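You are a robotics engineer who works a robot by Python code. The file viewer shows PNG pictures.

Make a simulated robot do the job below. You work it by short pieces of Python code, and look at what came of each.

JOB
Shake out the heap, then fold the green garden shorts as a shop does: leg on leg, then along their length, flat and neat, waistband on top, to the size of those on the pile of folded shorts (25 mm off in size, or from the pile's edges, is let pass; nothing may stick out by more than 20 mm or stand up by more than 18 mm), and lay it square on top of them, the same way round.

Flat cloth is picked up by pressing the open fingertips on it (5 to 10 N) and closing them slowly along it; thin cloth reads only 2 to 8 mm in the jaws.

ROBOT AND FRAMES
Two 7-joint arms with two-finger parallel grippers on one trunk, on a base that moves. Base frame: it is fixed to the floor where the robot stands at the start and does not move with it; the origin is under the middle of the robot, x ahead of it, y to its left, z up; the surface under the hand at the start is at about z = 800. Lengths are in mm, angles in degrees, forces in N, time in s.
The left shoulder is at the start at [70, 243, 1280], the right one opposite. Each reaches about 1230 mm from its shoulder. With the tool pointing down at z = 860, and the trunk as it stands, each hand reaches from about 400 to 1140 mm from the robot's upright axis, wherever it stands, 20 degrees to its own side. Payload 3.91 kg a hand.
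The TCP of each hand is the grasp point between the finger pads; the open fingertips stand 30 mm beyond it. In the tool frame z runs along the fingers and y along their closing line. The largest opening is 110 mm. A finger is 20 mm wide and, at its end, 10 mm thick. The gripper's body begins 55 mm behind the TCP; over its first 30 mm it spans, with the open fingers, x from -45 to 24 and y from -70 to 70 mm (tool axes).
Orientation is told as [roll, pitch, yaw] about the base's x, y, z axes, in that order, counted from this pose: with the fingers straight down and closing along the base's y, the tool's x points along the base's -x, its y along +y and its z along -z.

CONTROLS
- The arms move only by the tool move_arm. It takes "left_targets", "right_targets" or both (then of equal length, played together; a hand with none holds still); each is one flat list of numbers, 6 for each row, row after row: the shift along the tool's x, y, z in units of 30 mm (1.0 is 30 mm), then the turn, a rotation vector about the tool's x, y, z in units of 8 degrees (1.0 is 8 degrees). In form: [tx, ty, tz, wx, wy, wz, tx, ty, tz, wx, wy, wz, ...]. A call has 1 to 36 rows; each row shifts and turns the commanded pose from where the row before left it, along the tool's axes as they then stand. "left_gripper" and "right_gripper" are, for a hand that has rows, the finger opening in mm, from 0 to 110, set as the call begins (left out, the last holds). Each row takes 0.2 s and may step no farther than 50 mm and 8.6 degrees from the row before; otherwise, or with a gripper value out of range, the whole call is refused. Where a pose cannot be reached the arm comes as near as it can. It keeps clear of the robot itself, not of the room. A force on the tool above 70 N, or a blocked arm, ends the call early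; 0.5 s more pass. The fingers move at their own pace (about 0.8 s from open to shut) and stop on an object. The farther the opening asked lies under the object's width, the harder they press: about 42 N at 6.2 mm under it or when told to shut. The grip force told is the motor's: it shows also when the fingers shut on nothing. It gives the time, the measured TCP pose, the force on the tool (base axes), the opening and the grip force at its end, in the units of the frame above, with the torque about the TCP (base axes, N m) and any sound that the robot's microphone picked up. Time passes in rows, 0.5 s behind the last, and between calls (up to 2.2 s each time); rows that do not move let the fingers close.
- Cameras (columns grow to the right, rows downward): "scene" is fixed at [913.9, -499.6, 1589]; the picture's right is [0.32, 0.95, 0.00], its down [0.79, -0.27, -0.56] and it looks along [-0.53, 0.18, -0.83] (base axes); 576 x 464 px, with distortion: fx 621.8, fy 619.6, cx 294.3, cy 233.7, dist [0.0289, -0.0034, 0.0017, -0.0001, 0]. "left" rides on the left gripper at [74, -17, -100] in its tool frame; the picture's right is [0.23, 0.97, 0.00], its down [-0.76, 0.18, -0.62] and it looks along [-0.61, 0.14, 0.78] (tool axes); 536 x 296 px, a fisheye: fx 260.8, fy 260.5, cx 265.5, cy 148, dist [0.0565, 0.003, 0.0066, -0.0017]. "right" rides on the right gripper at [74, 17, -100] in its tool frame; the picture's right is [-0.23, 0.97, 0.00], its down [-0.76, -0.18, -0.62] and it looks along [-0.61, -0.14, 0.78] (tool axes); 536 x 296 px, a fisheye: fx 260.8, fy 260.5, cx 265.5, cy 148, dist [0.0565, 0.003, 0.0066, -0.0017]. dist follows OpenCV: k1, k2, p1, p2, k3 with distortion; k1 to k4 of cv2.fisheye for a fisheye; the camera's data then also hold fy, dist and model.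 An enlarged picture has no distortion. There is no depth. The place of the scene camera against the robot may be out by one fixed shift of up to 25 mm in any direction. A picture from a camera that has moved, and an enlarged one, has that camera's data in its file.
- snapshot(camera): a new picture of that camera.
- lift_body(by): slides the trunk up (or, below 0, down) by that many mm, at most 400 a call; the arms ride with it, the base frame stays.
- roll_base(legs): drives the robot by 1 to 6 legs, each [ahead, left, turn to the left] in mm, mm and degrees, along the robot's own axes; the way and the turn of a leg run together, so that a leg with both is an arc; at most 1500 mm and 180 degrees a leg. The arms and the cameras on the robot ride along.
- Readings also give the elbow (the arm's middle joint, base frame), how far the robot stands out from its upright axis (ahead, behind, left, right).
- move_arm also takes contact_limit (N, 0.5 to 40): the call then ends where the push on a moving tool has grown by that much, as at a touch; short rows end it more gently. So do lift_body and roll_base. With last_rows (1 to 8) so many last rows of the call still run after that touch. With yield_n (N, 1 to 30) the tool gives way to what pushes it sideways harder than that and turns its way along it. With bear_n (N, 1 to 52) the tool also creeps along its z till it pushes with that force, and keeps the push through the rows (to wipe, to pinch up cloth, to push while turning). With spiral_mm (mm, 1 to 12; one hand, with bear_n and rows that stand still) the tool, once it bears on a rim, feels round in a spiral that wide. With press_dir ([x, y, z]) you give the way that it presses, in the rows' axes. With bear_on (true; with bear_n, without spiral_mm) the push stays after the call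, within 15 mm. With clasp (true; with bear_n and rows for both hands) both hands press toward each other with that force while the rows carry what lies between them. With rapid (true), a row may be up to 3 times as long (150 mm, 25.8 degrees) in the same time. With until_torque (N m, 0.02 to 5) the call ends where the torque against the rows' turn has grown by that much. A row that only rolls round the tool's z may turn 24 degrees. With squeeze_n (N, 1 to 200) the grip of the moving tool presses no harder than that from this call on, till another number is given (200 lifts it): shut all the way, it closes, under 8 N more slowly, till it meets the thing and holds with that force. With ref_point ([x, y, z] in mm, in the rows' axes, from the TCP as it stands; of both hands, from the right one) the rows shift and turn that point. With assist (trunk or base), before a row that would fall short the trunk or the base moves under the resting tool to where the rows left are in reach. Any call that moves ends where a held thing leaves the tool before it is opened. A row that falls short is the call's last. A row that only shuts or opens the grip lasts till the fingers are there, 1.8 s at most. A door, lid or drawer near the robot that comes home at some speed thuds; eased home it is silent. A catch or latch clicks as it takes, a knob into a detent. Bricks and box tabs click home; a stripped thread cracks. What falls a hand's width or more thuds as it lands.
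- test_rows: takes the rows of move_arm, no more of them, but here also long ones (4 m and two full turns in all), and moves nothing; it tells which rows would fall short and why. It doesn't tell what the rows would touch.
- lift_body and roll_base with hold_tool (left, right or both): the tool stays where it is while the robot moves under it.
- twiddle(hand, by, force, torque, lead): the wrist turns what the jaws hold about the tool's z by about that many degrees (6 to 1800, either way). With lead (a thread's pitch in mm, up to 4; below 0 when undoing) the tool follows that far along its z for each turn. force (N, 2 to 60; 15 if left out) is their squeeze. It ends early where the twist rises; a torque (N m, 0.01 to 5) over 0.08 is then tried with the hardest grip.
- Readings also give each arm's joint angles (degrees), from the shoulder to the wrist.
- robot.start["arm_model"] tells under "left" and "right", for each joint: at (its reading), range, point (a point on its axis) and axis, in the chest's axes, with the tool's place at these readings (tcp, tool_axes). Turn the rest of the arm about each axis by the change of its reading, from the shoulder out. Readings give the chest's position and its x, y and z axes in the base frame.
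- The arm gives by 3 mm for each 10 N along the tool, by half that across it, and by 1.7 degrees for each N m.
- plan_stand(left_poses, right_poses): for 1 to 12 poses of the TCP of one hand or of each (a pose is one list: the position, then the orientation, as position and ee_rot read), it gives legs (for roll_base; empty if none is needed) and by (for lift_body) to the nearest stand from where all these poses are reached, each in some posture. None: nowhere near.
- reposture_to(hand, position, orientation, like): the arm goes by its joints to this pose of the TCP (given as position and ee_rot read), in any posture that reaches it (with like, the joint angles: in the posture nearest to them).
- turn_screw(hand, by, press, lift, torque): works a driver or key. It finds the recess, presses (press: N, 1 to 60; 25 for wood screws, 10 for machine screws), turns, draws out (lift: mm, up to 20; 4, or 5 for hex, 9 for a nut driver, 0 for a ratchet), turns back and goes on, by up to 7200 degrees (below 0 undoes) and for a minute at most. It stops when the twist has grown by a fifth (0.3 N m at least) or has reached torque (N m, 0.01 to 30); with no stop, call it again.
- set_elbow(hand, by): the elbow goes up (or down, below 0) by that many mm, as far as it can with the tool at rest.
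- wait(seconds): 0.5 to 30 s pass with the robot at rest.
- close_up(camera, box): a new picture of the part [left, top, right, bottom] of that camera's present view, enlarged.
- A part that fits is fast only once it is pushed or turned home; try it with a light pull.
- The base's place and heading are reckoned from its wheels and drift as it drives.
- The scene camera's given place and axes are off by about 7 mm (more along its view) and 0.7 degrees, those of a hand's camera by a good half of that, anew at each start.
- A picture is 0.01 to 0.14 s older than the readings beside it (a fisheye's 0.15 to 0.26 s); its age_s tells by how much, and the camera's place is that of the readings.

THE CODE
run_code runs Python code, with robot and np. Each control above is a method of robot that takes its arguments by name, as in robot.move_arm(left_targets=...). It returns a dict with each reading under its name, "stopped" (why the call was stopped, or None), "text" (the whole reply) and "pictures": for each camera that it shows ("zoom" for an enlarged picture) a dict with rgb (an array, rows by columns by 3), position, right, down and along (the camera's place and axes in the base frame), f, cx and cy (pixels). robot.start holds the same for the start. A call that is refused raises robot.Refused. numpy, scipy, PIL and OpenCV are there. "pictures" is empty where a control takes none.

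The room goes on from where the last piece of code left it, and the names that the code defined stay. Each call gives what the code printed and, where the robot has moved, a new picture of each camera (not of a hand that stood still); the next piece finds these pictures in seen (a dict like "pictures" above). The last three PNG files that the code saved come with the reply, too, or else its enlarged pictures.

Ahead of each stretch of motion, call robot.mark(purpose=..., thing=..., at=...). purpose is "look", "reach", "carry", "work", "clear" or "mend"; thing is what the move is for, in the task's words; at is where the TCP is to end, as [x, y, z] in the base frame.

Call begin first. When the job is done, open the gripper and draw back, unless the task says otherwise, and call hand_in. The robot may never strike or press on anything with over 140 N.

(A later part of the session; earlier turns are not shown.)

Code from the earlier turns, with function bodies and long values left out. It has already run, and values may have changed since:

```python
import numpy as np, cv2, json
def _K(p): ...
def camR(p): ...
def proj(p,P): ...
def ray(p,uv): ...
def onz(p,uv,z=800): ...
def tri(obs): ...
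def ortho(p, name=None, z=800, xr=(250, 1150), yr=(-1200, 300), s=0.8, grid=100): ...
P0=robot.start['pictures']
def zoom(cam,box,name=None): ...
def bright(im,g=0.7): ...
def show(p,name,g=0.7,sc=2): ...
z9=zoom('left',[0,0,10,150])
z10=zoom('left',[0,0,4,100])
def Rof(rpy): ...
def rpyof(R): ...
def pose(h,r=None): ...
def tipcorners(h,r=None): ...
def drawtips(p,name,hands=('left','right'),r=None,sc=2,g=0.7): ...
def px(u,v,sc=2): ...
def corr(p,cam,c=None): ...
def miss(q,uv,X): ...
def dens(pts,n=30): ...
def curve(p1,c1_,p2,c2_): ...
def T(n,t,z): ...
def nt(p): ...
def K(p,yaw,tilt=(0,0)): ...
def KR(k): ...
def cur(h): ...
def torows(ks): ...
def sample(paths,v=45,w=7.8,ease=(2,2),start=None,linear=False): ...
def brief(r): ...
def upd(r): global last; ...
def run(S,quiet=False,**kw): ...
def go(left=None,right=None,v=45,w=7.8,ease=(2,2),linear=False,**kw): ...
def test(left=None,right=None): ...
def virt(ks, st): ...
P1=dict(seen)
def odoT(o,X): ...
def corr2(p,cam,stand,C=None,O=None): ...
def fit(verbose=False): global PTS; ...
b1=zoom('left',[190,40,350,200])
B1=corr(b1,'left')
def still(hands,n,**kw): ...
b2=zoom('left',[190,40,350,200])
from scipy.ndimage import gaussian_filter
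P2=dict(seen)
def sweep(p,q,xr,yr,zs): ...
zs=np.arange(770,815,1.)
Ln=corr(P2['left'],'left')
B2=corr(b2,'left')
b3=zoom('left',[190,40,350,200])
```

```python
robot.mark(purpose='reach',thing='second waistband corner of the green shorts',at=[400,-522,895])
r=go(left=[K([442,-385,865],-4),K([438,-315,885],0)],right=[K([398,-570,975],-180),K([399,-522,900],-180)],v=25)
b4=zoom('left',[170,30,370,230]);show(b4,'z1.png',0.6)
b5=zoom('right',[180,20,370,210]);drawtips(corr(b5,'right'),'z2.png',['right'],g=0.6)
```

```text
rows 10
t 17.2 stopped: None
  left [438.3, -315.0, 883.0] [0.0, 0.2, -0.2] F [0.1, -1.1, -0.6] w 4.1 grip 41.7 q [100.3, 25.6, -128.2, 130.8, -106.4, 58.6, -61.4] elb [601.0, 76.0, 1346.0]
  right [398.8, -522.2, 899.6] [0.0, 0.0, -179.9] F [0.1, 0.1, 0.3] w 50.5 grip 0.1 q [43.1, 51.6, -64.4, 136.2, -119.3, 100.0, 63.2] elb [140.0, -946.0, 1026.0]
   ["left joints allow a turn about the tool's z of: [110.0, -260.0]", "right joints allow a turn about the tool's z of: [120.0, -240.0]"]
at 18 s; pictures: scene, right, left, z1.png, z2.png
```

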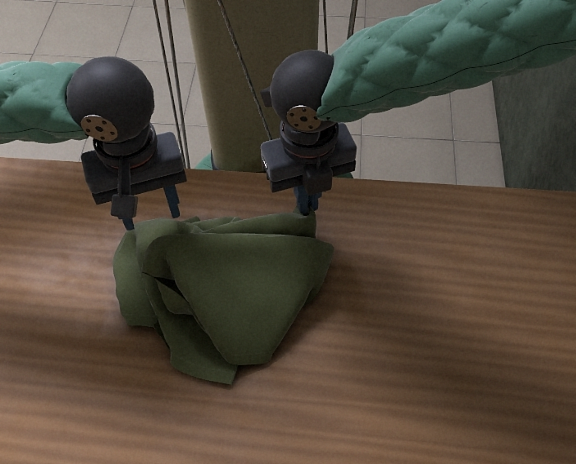

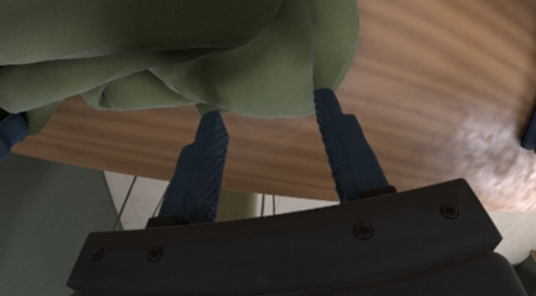

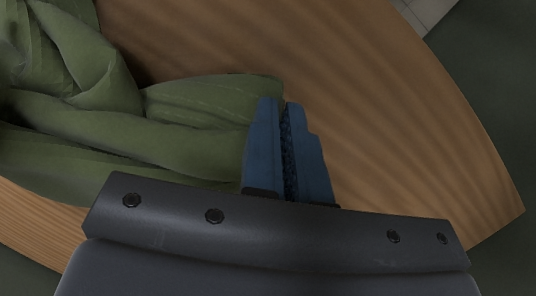

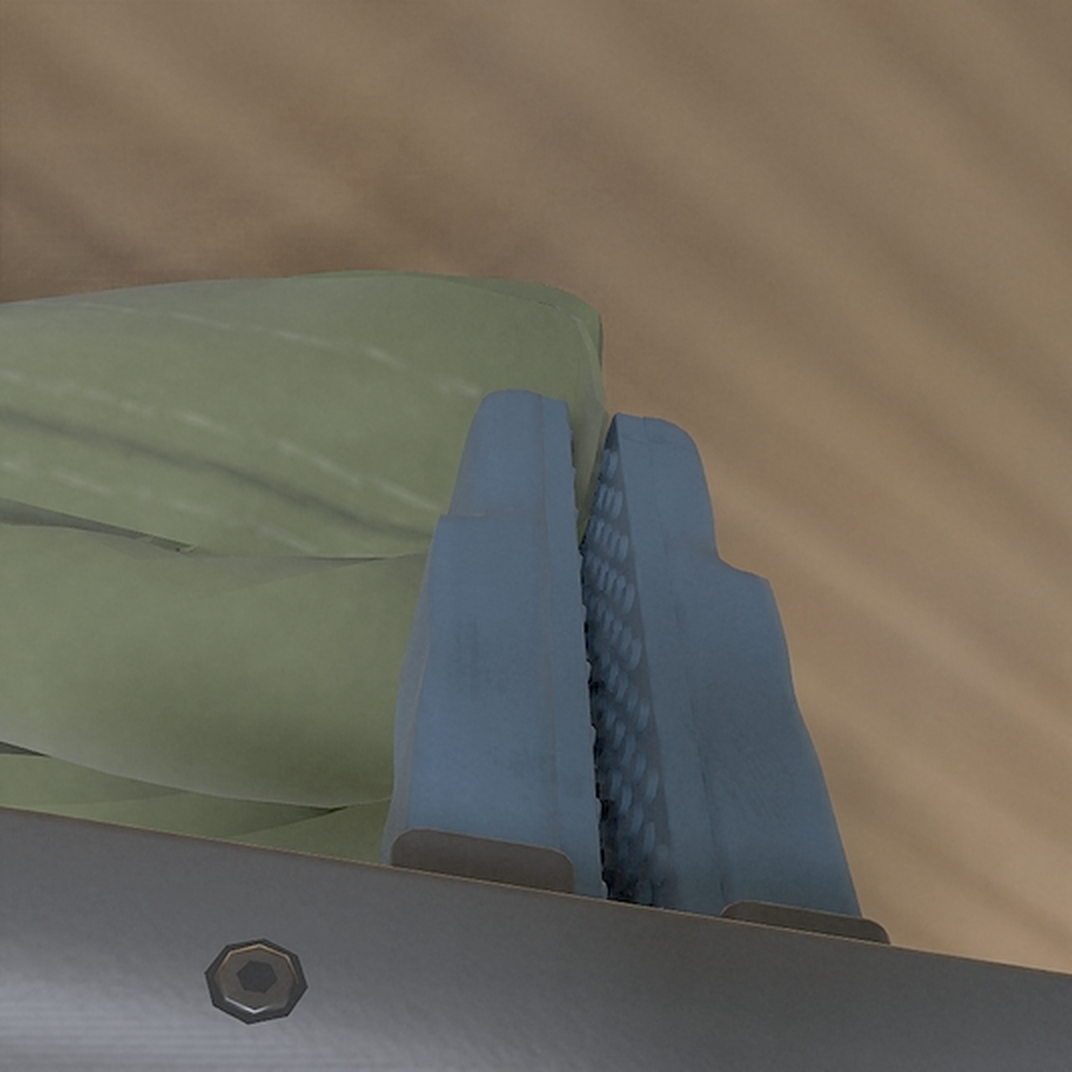

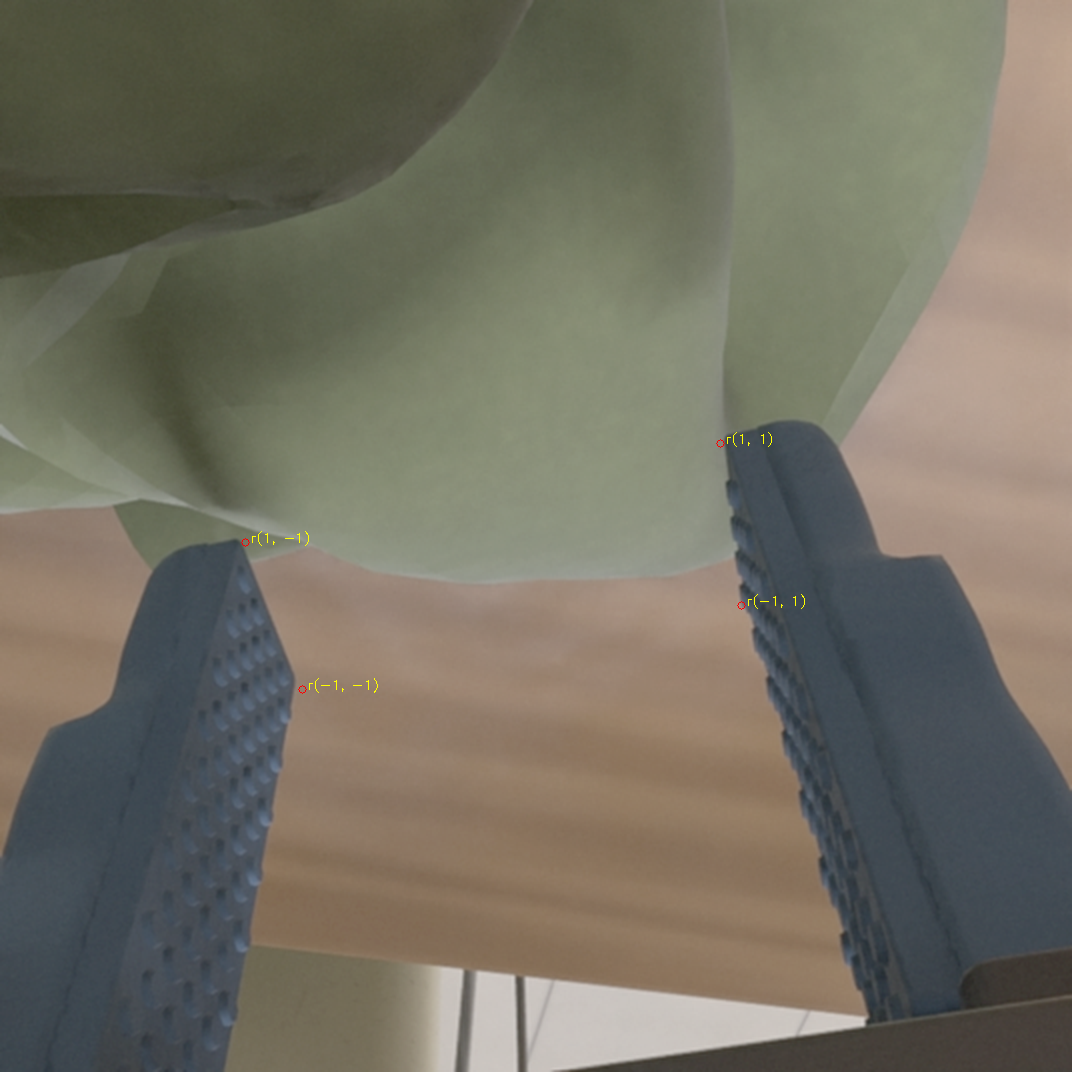

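```python
b6=zoom('left',[20,0,150,60]);show(b6,'z1.png',0.6)
b7=zoom('scene',[110,180,240,284]);show(b7,'z2.png',0.7)
ortho(corr(b6,'left'),'z3.png',z=810,xr=(330,480),yr=(-580,-400),s=5,grid=20);
```

```text
at 21 s; pictures: z1.png, z2.png, z3.png
```

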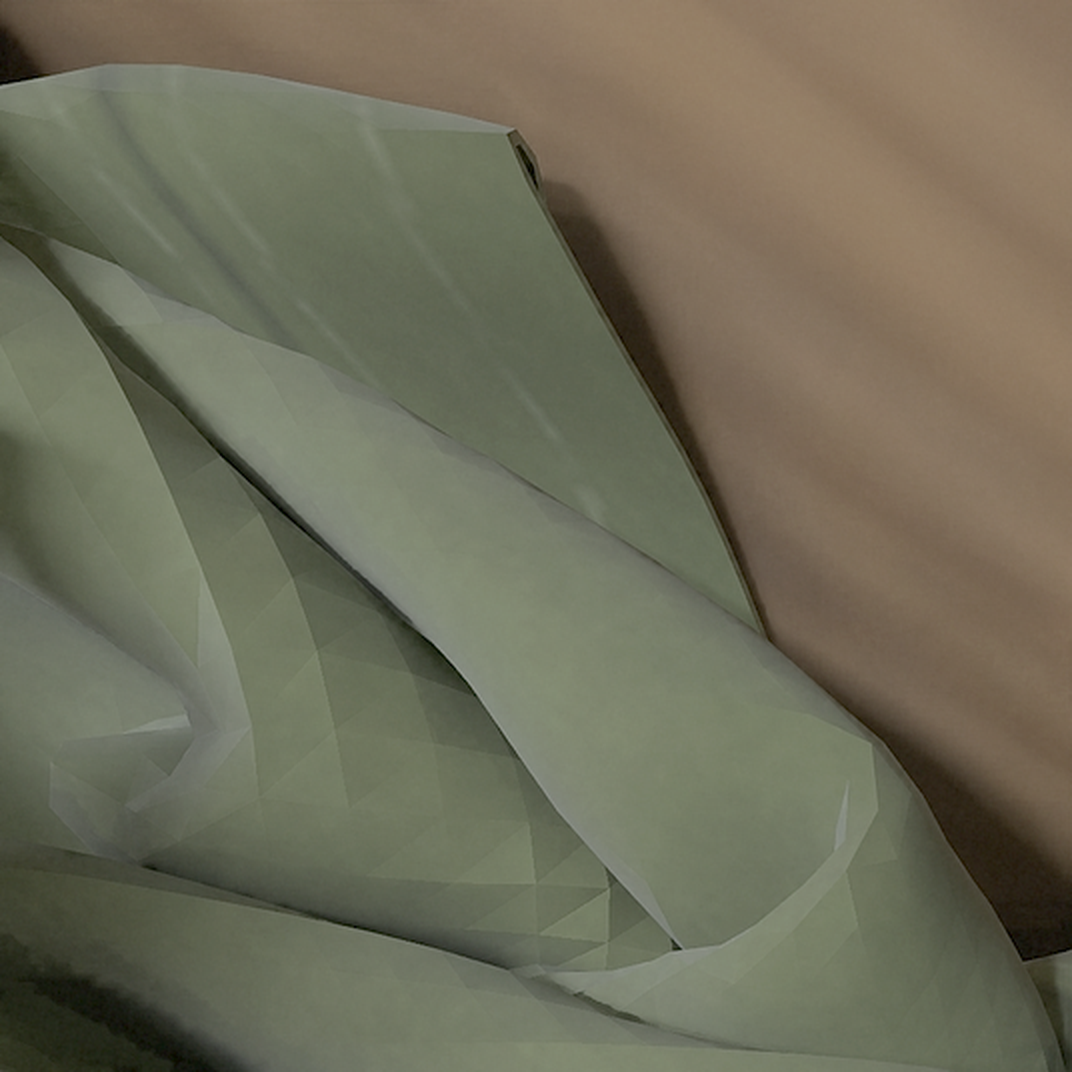

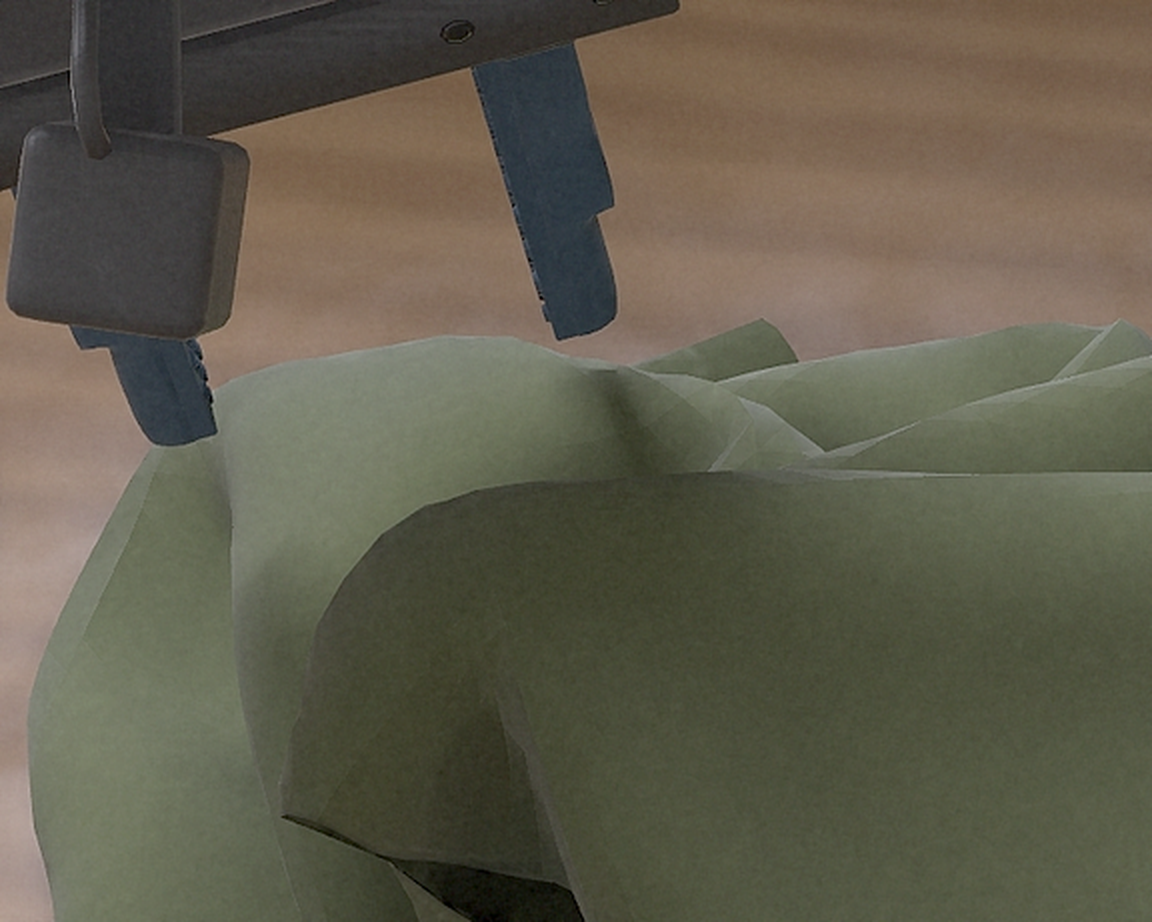

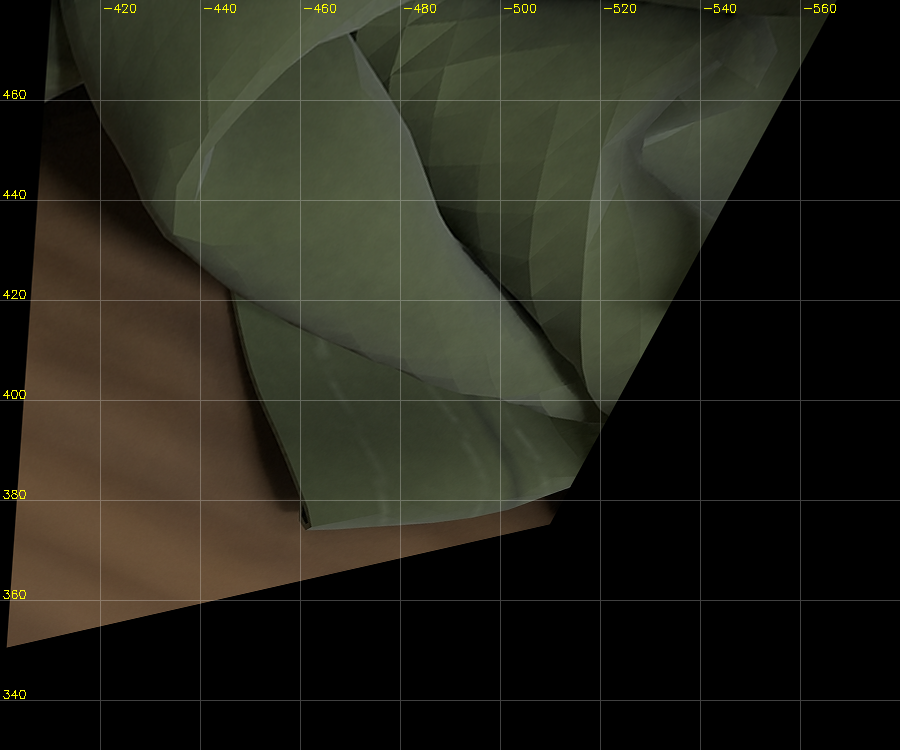

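```python
Ac=tri([(corr(b6,'left'),px(512,130)),(corr(b7,'scene'),px(763,319))]);print(Ac)
A0=Ac[0];ea=np.array([np.cos(np.radians(17)),np.sin(np.radians(17)),0]);ei=np.array([ea[1],-ea[0],0])
c=A0+ea*13+ei*12;print(c)
path=[K([c[0]-2,c[1]-8,885],-168),K([c[0],c[1],862],-163),K([c[0],c[1],841],-163)]
t_=test(None,path)
if 'every row' in t_['text']:
    robot.mark(purpose='reach',thing='second waistband corner of the green shorts',at=[float(c[0]),float(c[1]),833])
    r=go(right=path,v=20,ease=(1,2),right_gripper=42)
    r=still(['right'],6,bear_n=7)
    b8=zoom('right',[190,30,350,190]);drawtips(corr(b8,'right'),'z2.png',['right'],g=0.6)
    b9=zoom('left',[20,0,150,60]);show(b9,'z1.png',0.6)
```

```text
(array([ 373.6, -462.9,  809.4]), [1.1, 1.1])
[ 389.54042228 -470.57482491  809.4       ]
every row is in reach
rows 7
t 25.7 stopped: None
  left [438.4, -314.6, 882.9] [0.0, 0.2, -0.2] F [0.0, -1.0, -0.5] w 4.1 grip 41.8 q [100.2, 25.5, -128.2, 130.7, -106.5, 58.6, -61.3] elb [601.0, 75.0, 1346.0]
  right [389.7, -470.2, 842.4] [0.0, -0.1, -163.4] F [-0.5, -0.4, 3.8] w 41.6 grip 0.3 q [42.3, 46.6, -72.3, 133.7, -126.2, 97.4, 50.8] elb [164.0, -916.0, 994.0]
   ["right joints allow a turn about the tool's z of: [140.0, -250.0]"]
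t 27.1 stopped: None
  left [438.4, -314.7, 882.9] [0.0, 0.2, -0.2] F [0.1, -1.3, -0.4] w 4.1 grip 42.4 q [100.2, 25.5, -128.2, 130.7, -106.5, 58.6, -61.4] elb [601.0, 75.0, 1346.0]
  right [390.3, -470.3, 840.5] [0.2, 0.0, -163.4] F [-1.0, -0.6, 6.1] w 41.6 grip 0.3 q [42.3, 46.5, -72.4, 133.6, -126.5, 97.4, 50.8] elb [164.1, -915.0, 993.0]
   ["right joints allow a turn about the tool's z of: [140.0, -250.0]"]
at 27 s; pictures: scene, right, z2.png, z1.png
```

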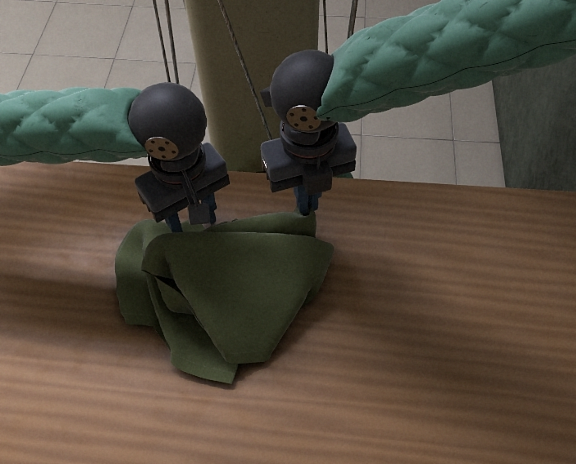

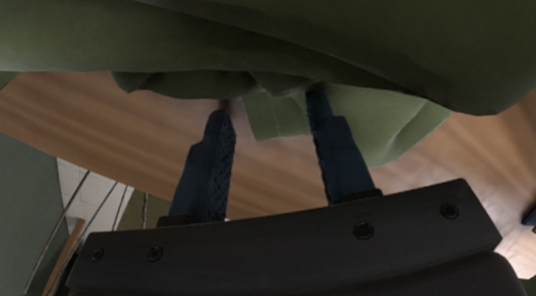

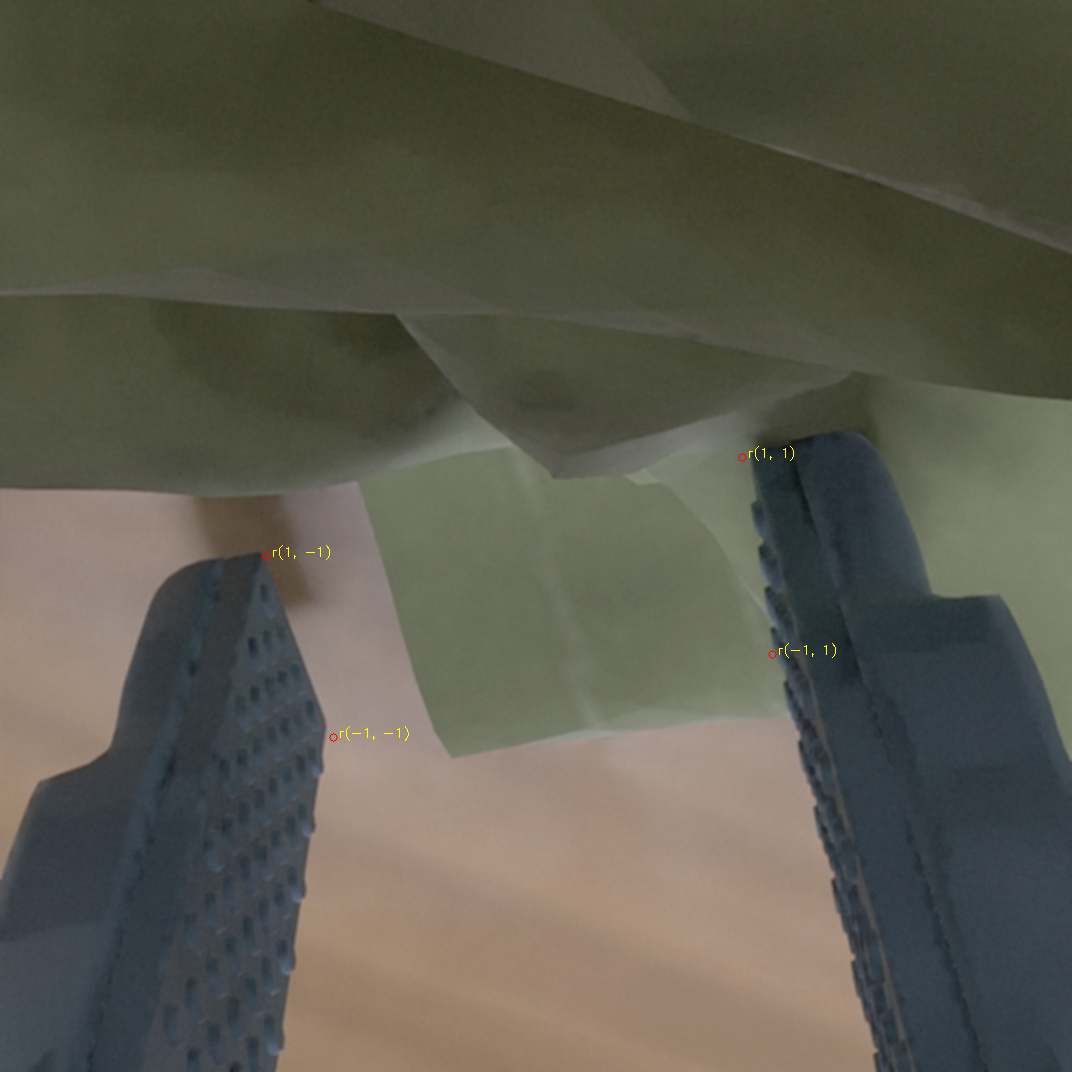

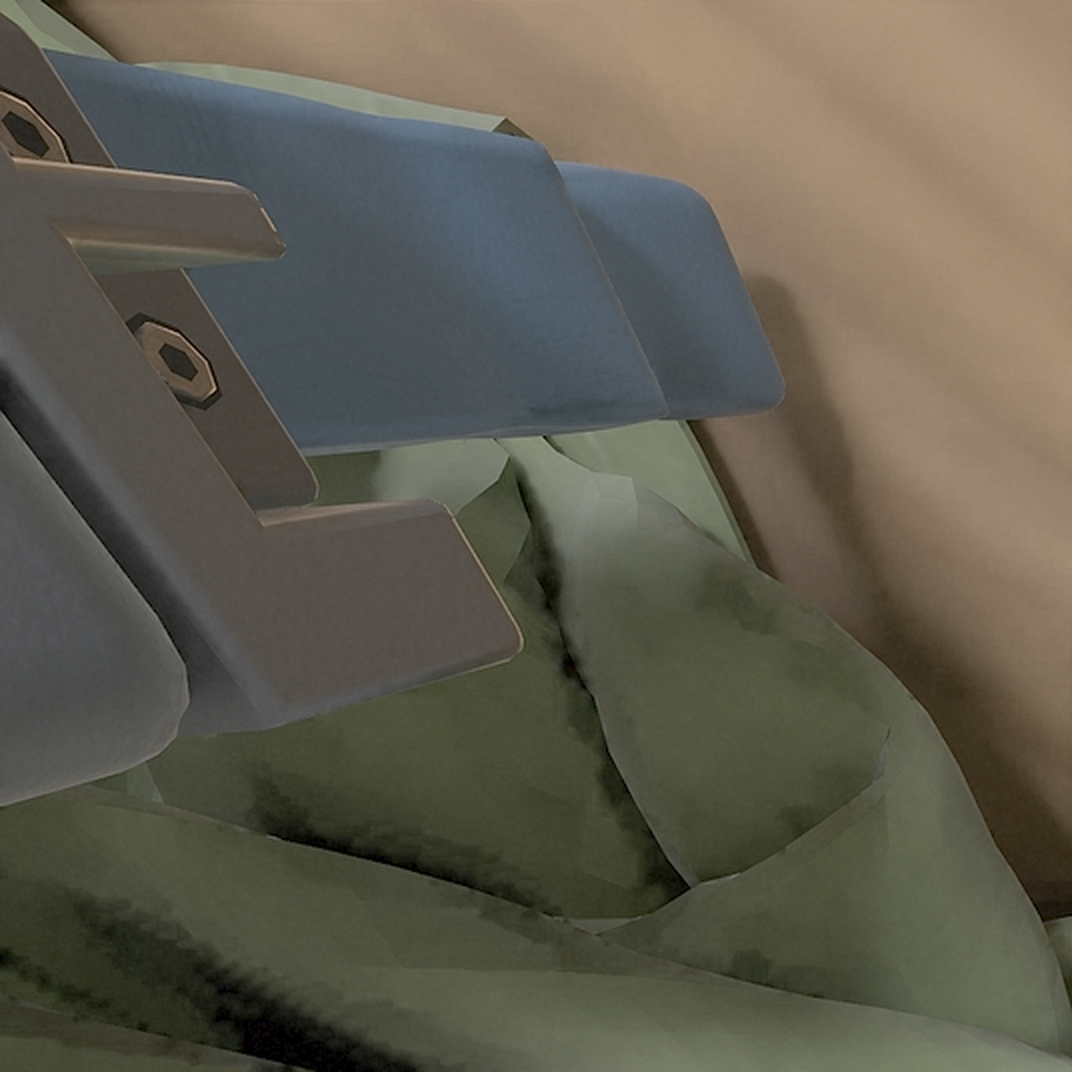

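```python
c=A0+ea*7+ei*3
robot.mark(purpose='mend',thing='second waistband corner of the green shorts',at=[float(c[0]),float(c[1]),833])
k=cur('right')
r=go(right=[K([k[0]-2,k[1]+2,858],-163),K([c[0],c[1],856],-163),K([c[0],c[1],838],-163)],v=12,ease=(1,1))
r=still(['right'],5,bear_n=7)
b8=zoom('right',[190,30,350,190]);drawtips(corr(b8,'right'),'z2.png',['right'],g=0.6)
```

```text
rows 5
t 28.6 stopped: None
  left [438.3, -314.6, 883.0] [0.0, 0.2, -0.2] F [0.1, -1.2, -0.5] w 4.1 grip 42.0 q [100.2, 25.5, -128.2, 130.7, -106.5, 58.6, -61.3] elb [601.0, 75.0, 1346.0]
  right [380.3, -463.4, 838.5] [0.3, 0.1, -162.9] F [-0.6, -0.3, 5.2] w 41.6 grip 0.3 q [41.7, 46.2, -73.0, 134.5, -127.5, 97.8, 51.4] elb [163.0, -912.0, 989.0]
   ["right joints allow a turn about the tool's z of: [140.0, -250.0]"]
t 29.9 stopped: None
  left [438.5, -314.6, 882.9] [0.0, 0.2, -0.2] F [0.1, -0.9, -0.5] w 4.1 grip 41.9 q [100.2, 25.5, -128.2, 130.7, -106.5, 58.6, -61.4] elb [601.0, 75.0, 1346.0]
  right [380.4, -463.9, 838.2] [0.4, 0.1, -162.9] F [-0.4, 0.9, 6.4] w 41.6 grip 0.2 q [41.7, 46.2, -73.1, 134.5, -127.7, 97.8, 51.4] elb [163.0, -913.0, 989.0]
   ["right joints allow a turn about the tool's z of: [140.0, -250.0]"]
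at 30 s; pictures: scene, right, z2.png
```

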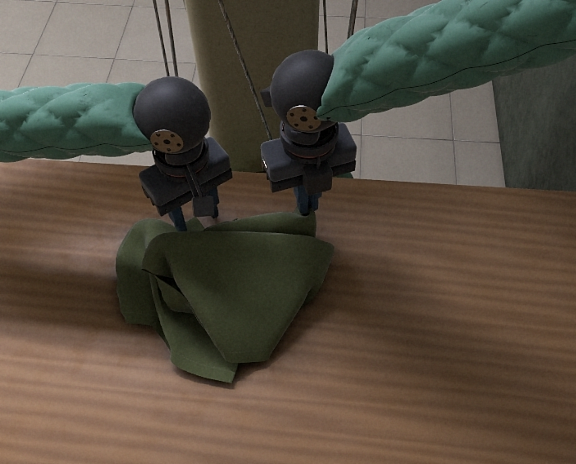

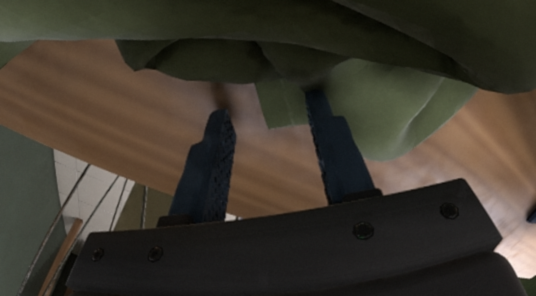

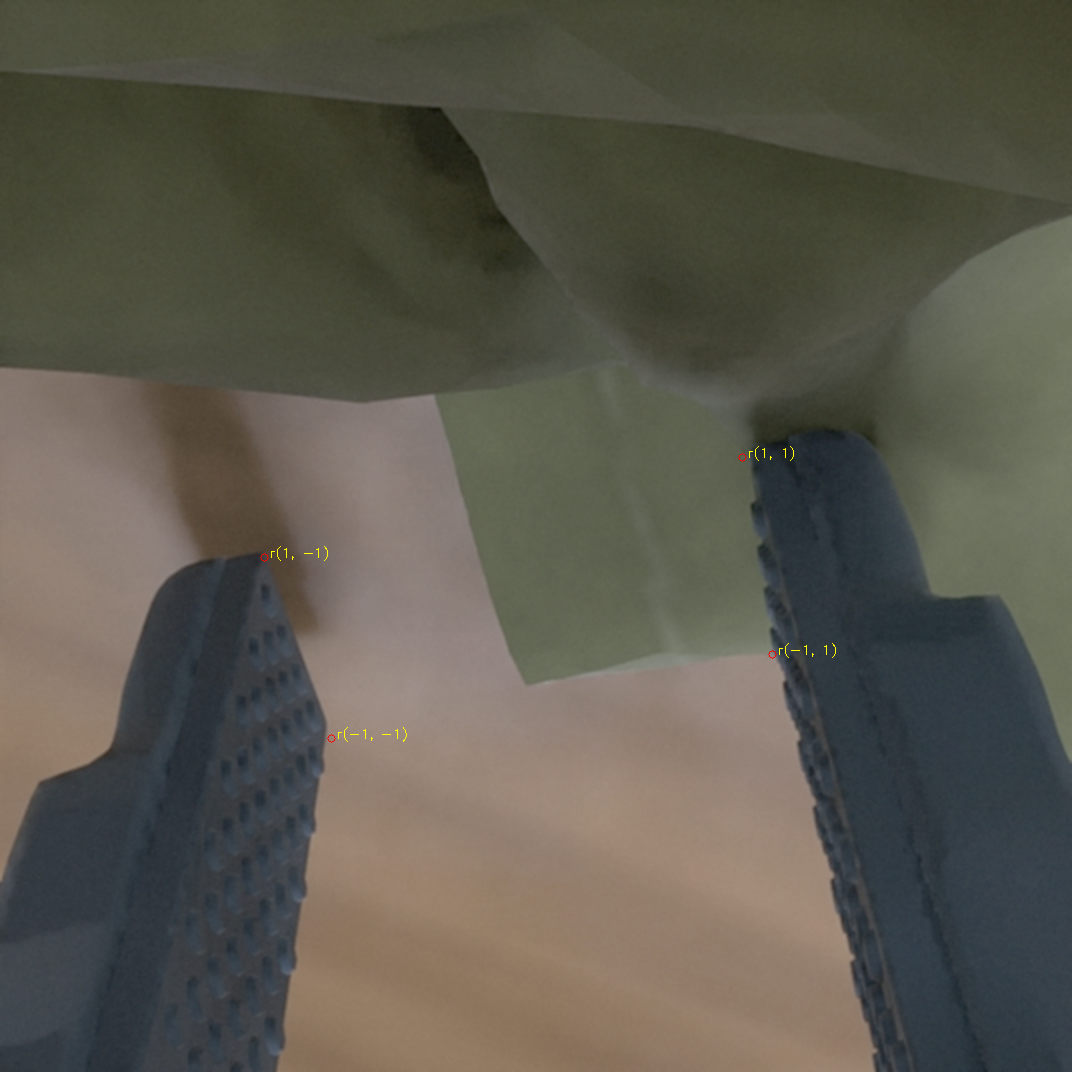

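```python
robot.mark(purpose='reach',thing='second waistband corner of the green shorts',at=[float(c[0]),float(c[1]),835])
r=still(['right'],6,bear_n=7,right_gripper=0,squeeze_n=40)
b8=zoom('right',[190,30,350,190]);show(b8,'z2.png',0.6)
b9=zoom('left',[20,0,150,60]);show(b9,'z1.png',0.6)
```

```text
t 32.8 stopped: None
  left [438.4, -314.7, 883.0] [0.0, 0.2, -0.2] F [0.1, -1.0, -0.3] w 4.1 grip 42.2 q [100.2, 25.5, -128.2, 130.7, -106.4, 58.6, -61.4] elb [601.0, 75.0, 1346.0]
  right [380.5, -463.8, 835.6] [-0.3, -0.1, -162.8] F [-1.1, -0.6, 6.5] w 1.9 grip 38.1 q [41.5, 46.3, -72.9, 134.2, -127.2, 97.2, 51.0] elb [161.0, -913.0, 988.0]
   ["right joints allow a turn about the tool's z of: [140.0, -250.0]"]
at 33 s; pictures: scene, right, z2.png, z1.png
```

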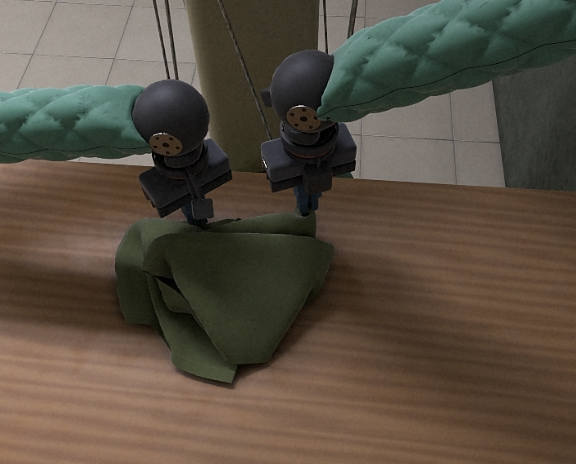

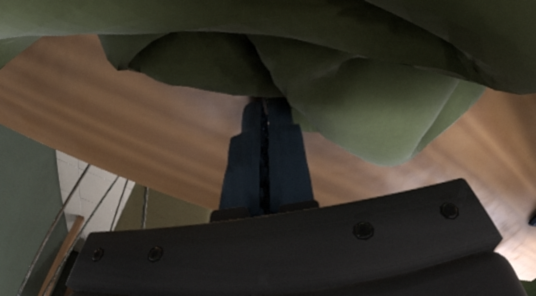

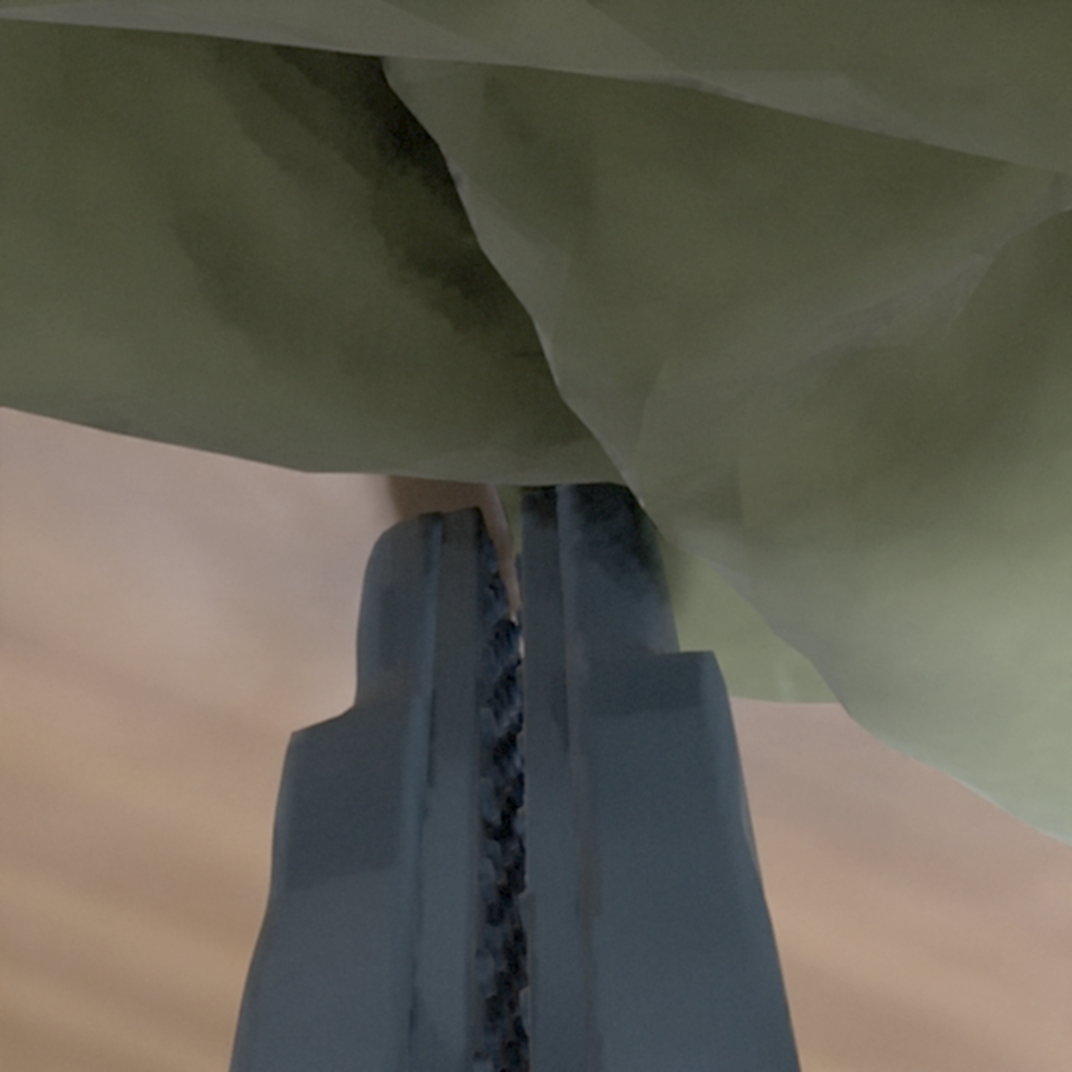

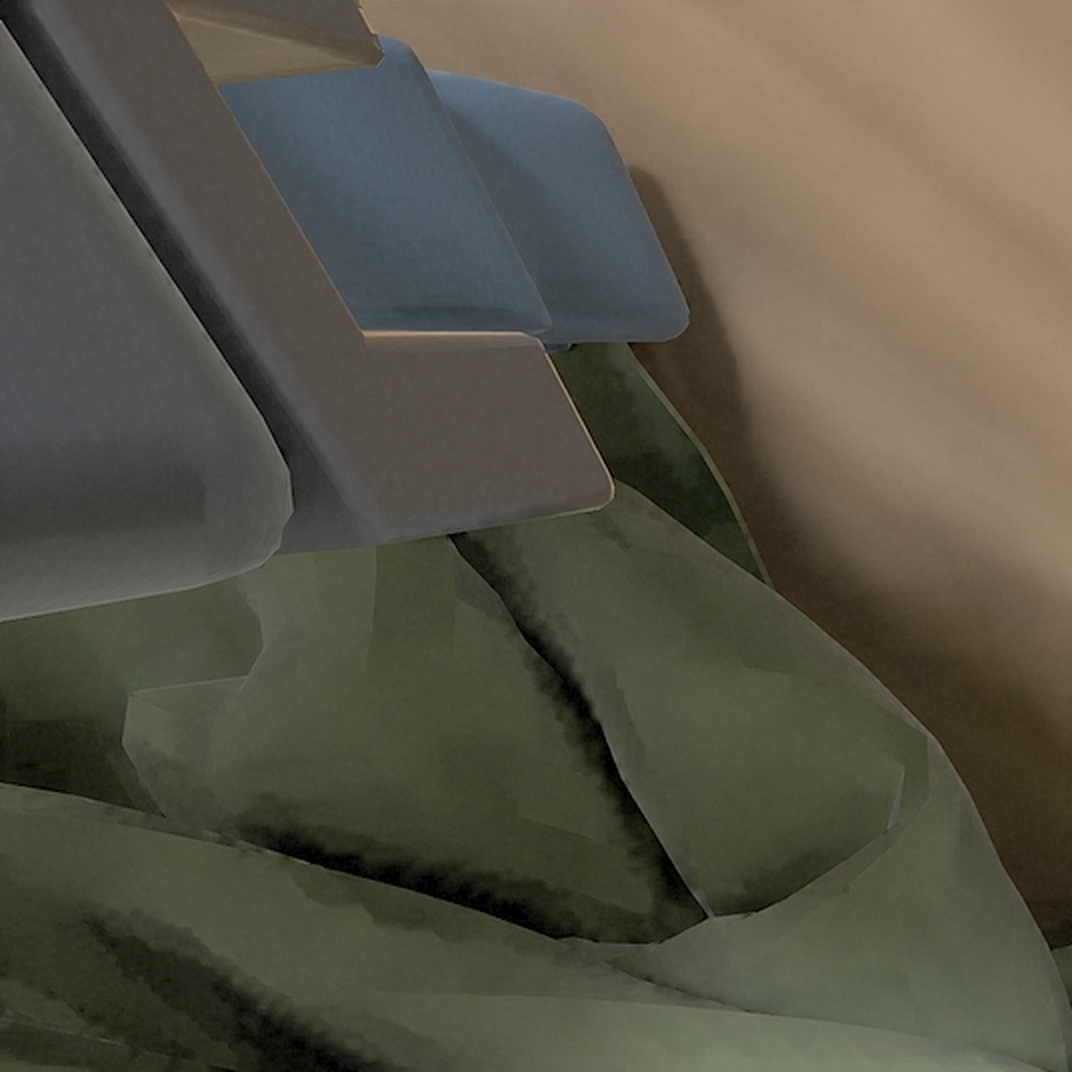

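```python
robot.mark(purpose='work',thing='lift the green shorts by the waistband',at=[365,-490,900])
r=go(right=[K([375,-470,870],-158),K([362,-490,900],-148)],v=18)
b8=zoom('right',[190,30,350,190]);show(b8,'z2.png',0.6)
b9=zoom('left',[0,0,130,60]);show(b9,'z1.png',0.6)
```

```text
rows 7
t 34.5 stopped: None
  left [438.5, -314.6, 883.0] [0.0, 0.2, -0.2] F [0.0, -0.6, -0.3] w 4.1 grip 41.9 q [100.2, 25.5, -128.2, 130.7, -106.5, 58.6, -61.3] elb [601.0, 75.0, 1346.0]
  right [362.1, -489.7, 897.5] [0.1, 0.0, -148.1] F [0.5, 0.0, -0.8] w 1.9 grip 37.5 q [46.0, 50.7, -71.5, 140.1, -120.9, 99.2, 38.4] elb [157.0, -942.0, 1032.0]
   ["right joints allow a turn about the tool's z of: [140.0, -220.0]"]
at 35 s; pictures: scene, right, z2.png, z1.png
```

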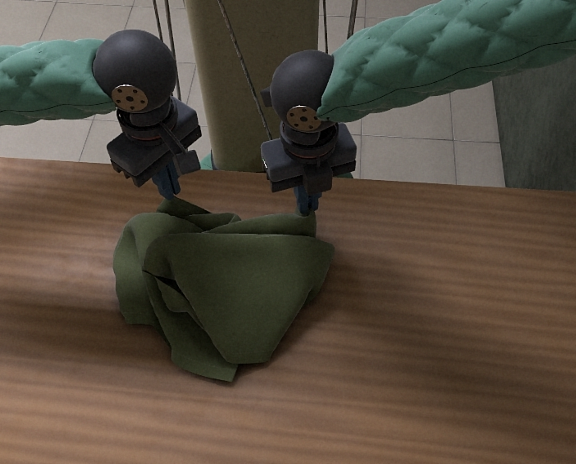

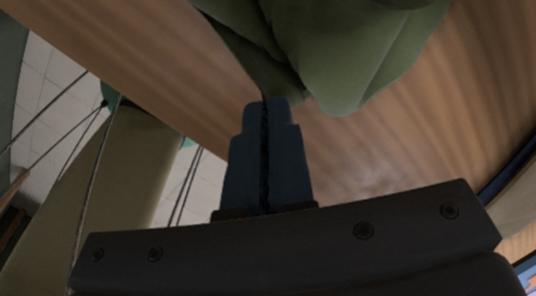

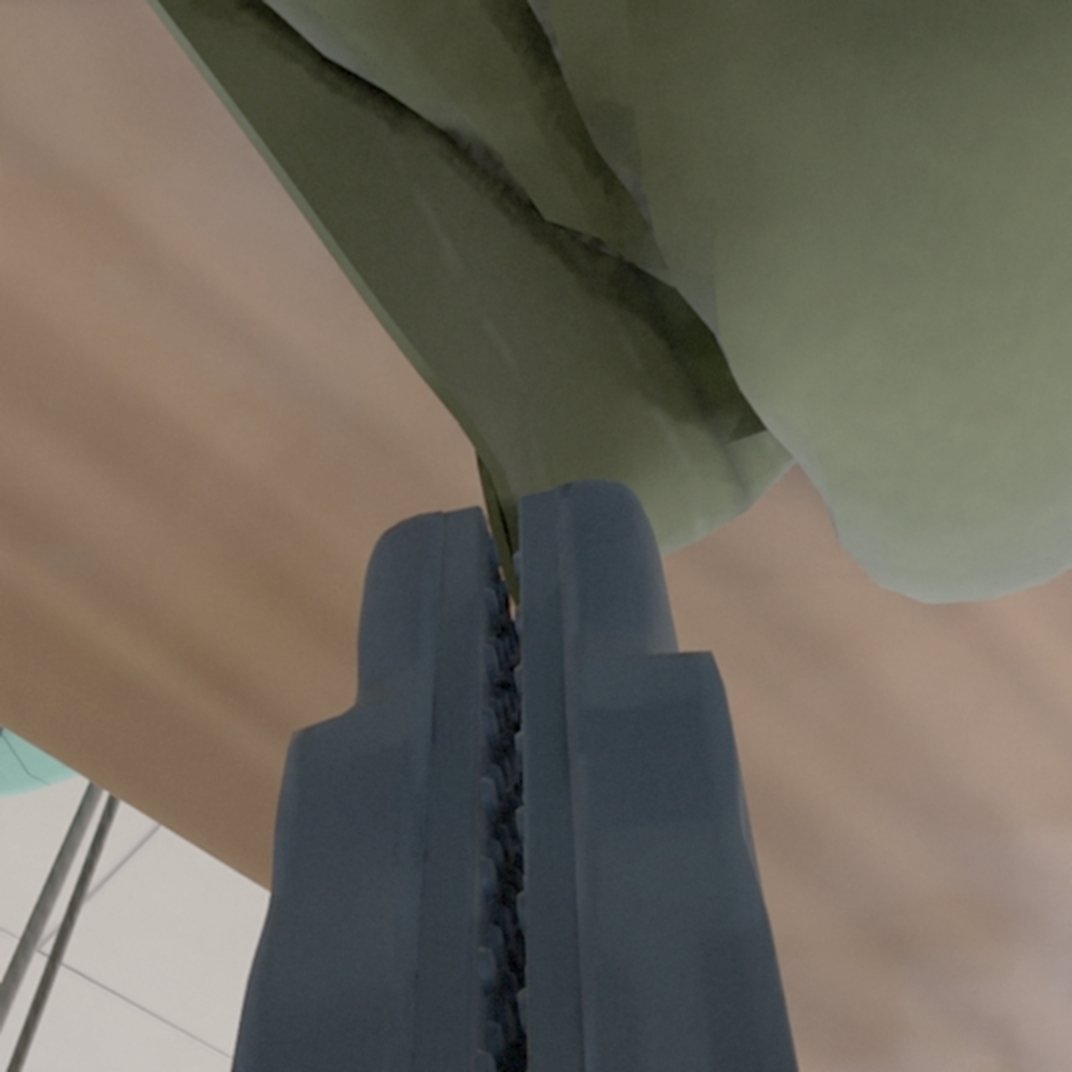

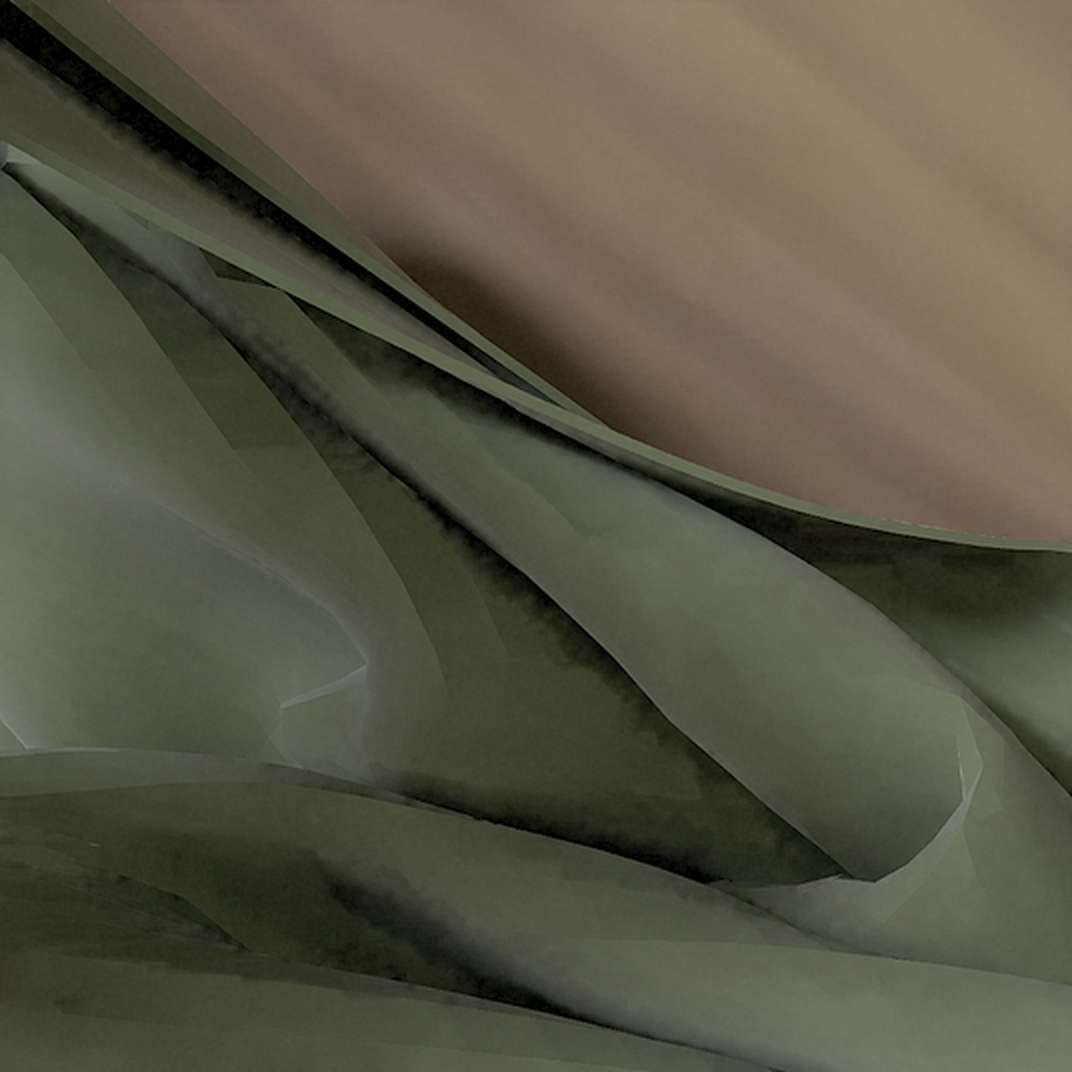

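```python
b10=zoom('left',[0,0,300,160]);show(b10,'z1.png',0.6)
b11=zoom('right',[0,0,300,160]);show(b11,'z2.png',0.6)
b12=zoom('scene',[120,160,340,300]);show(b12,'z3.png',0.6)
```

```text
at 35 s; pictures: z1.png, z2.png, z3.png
```

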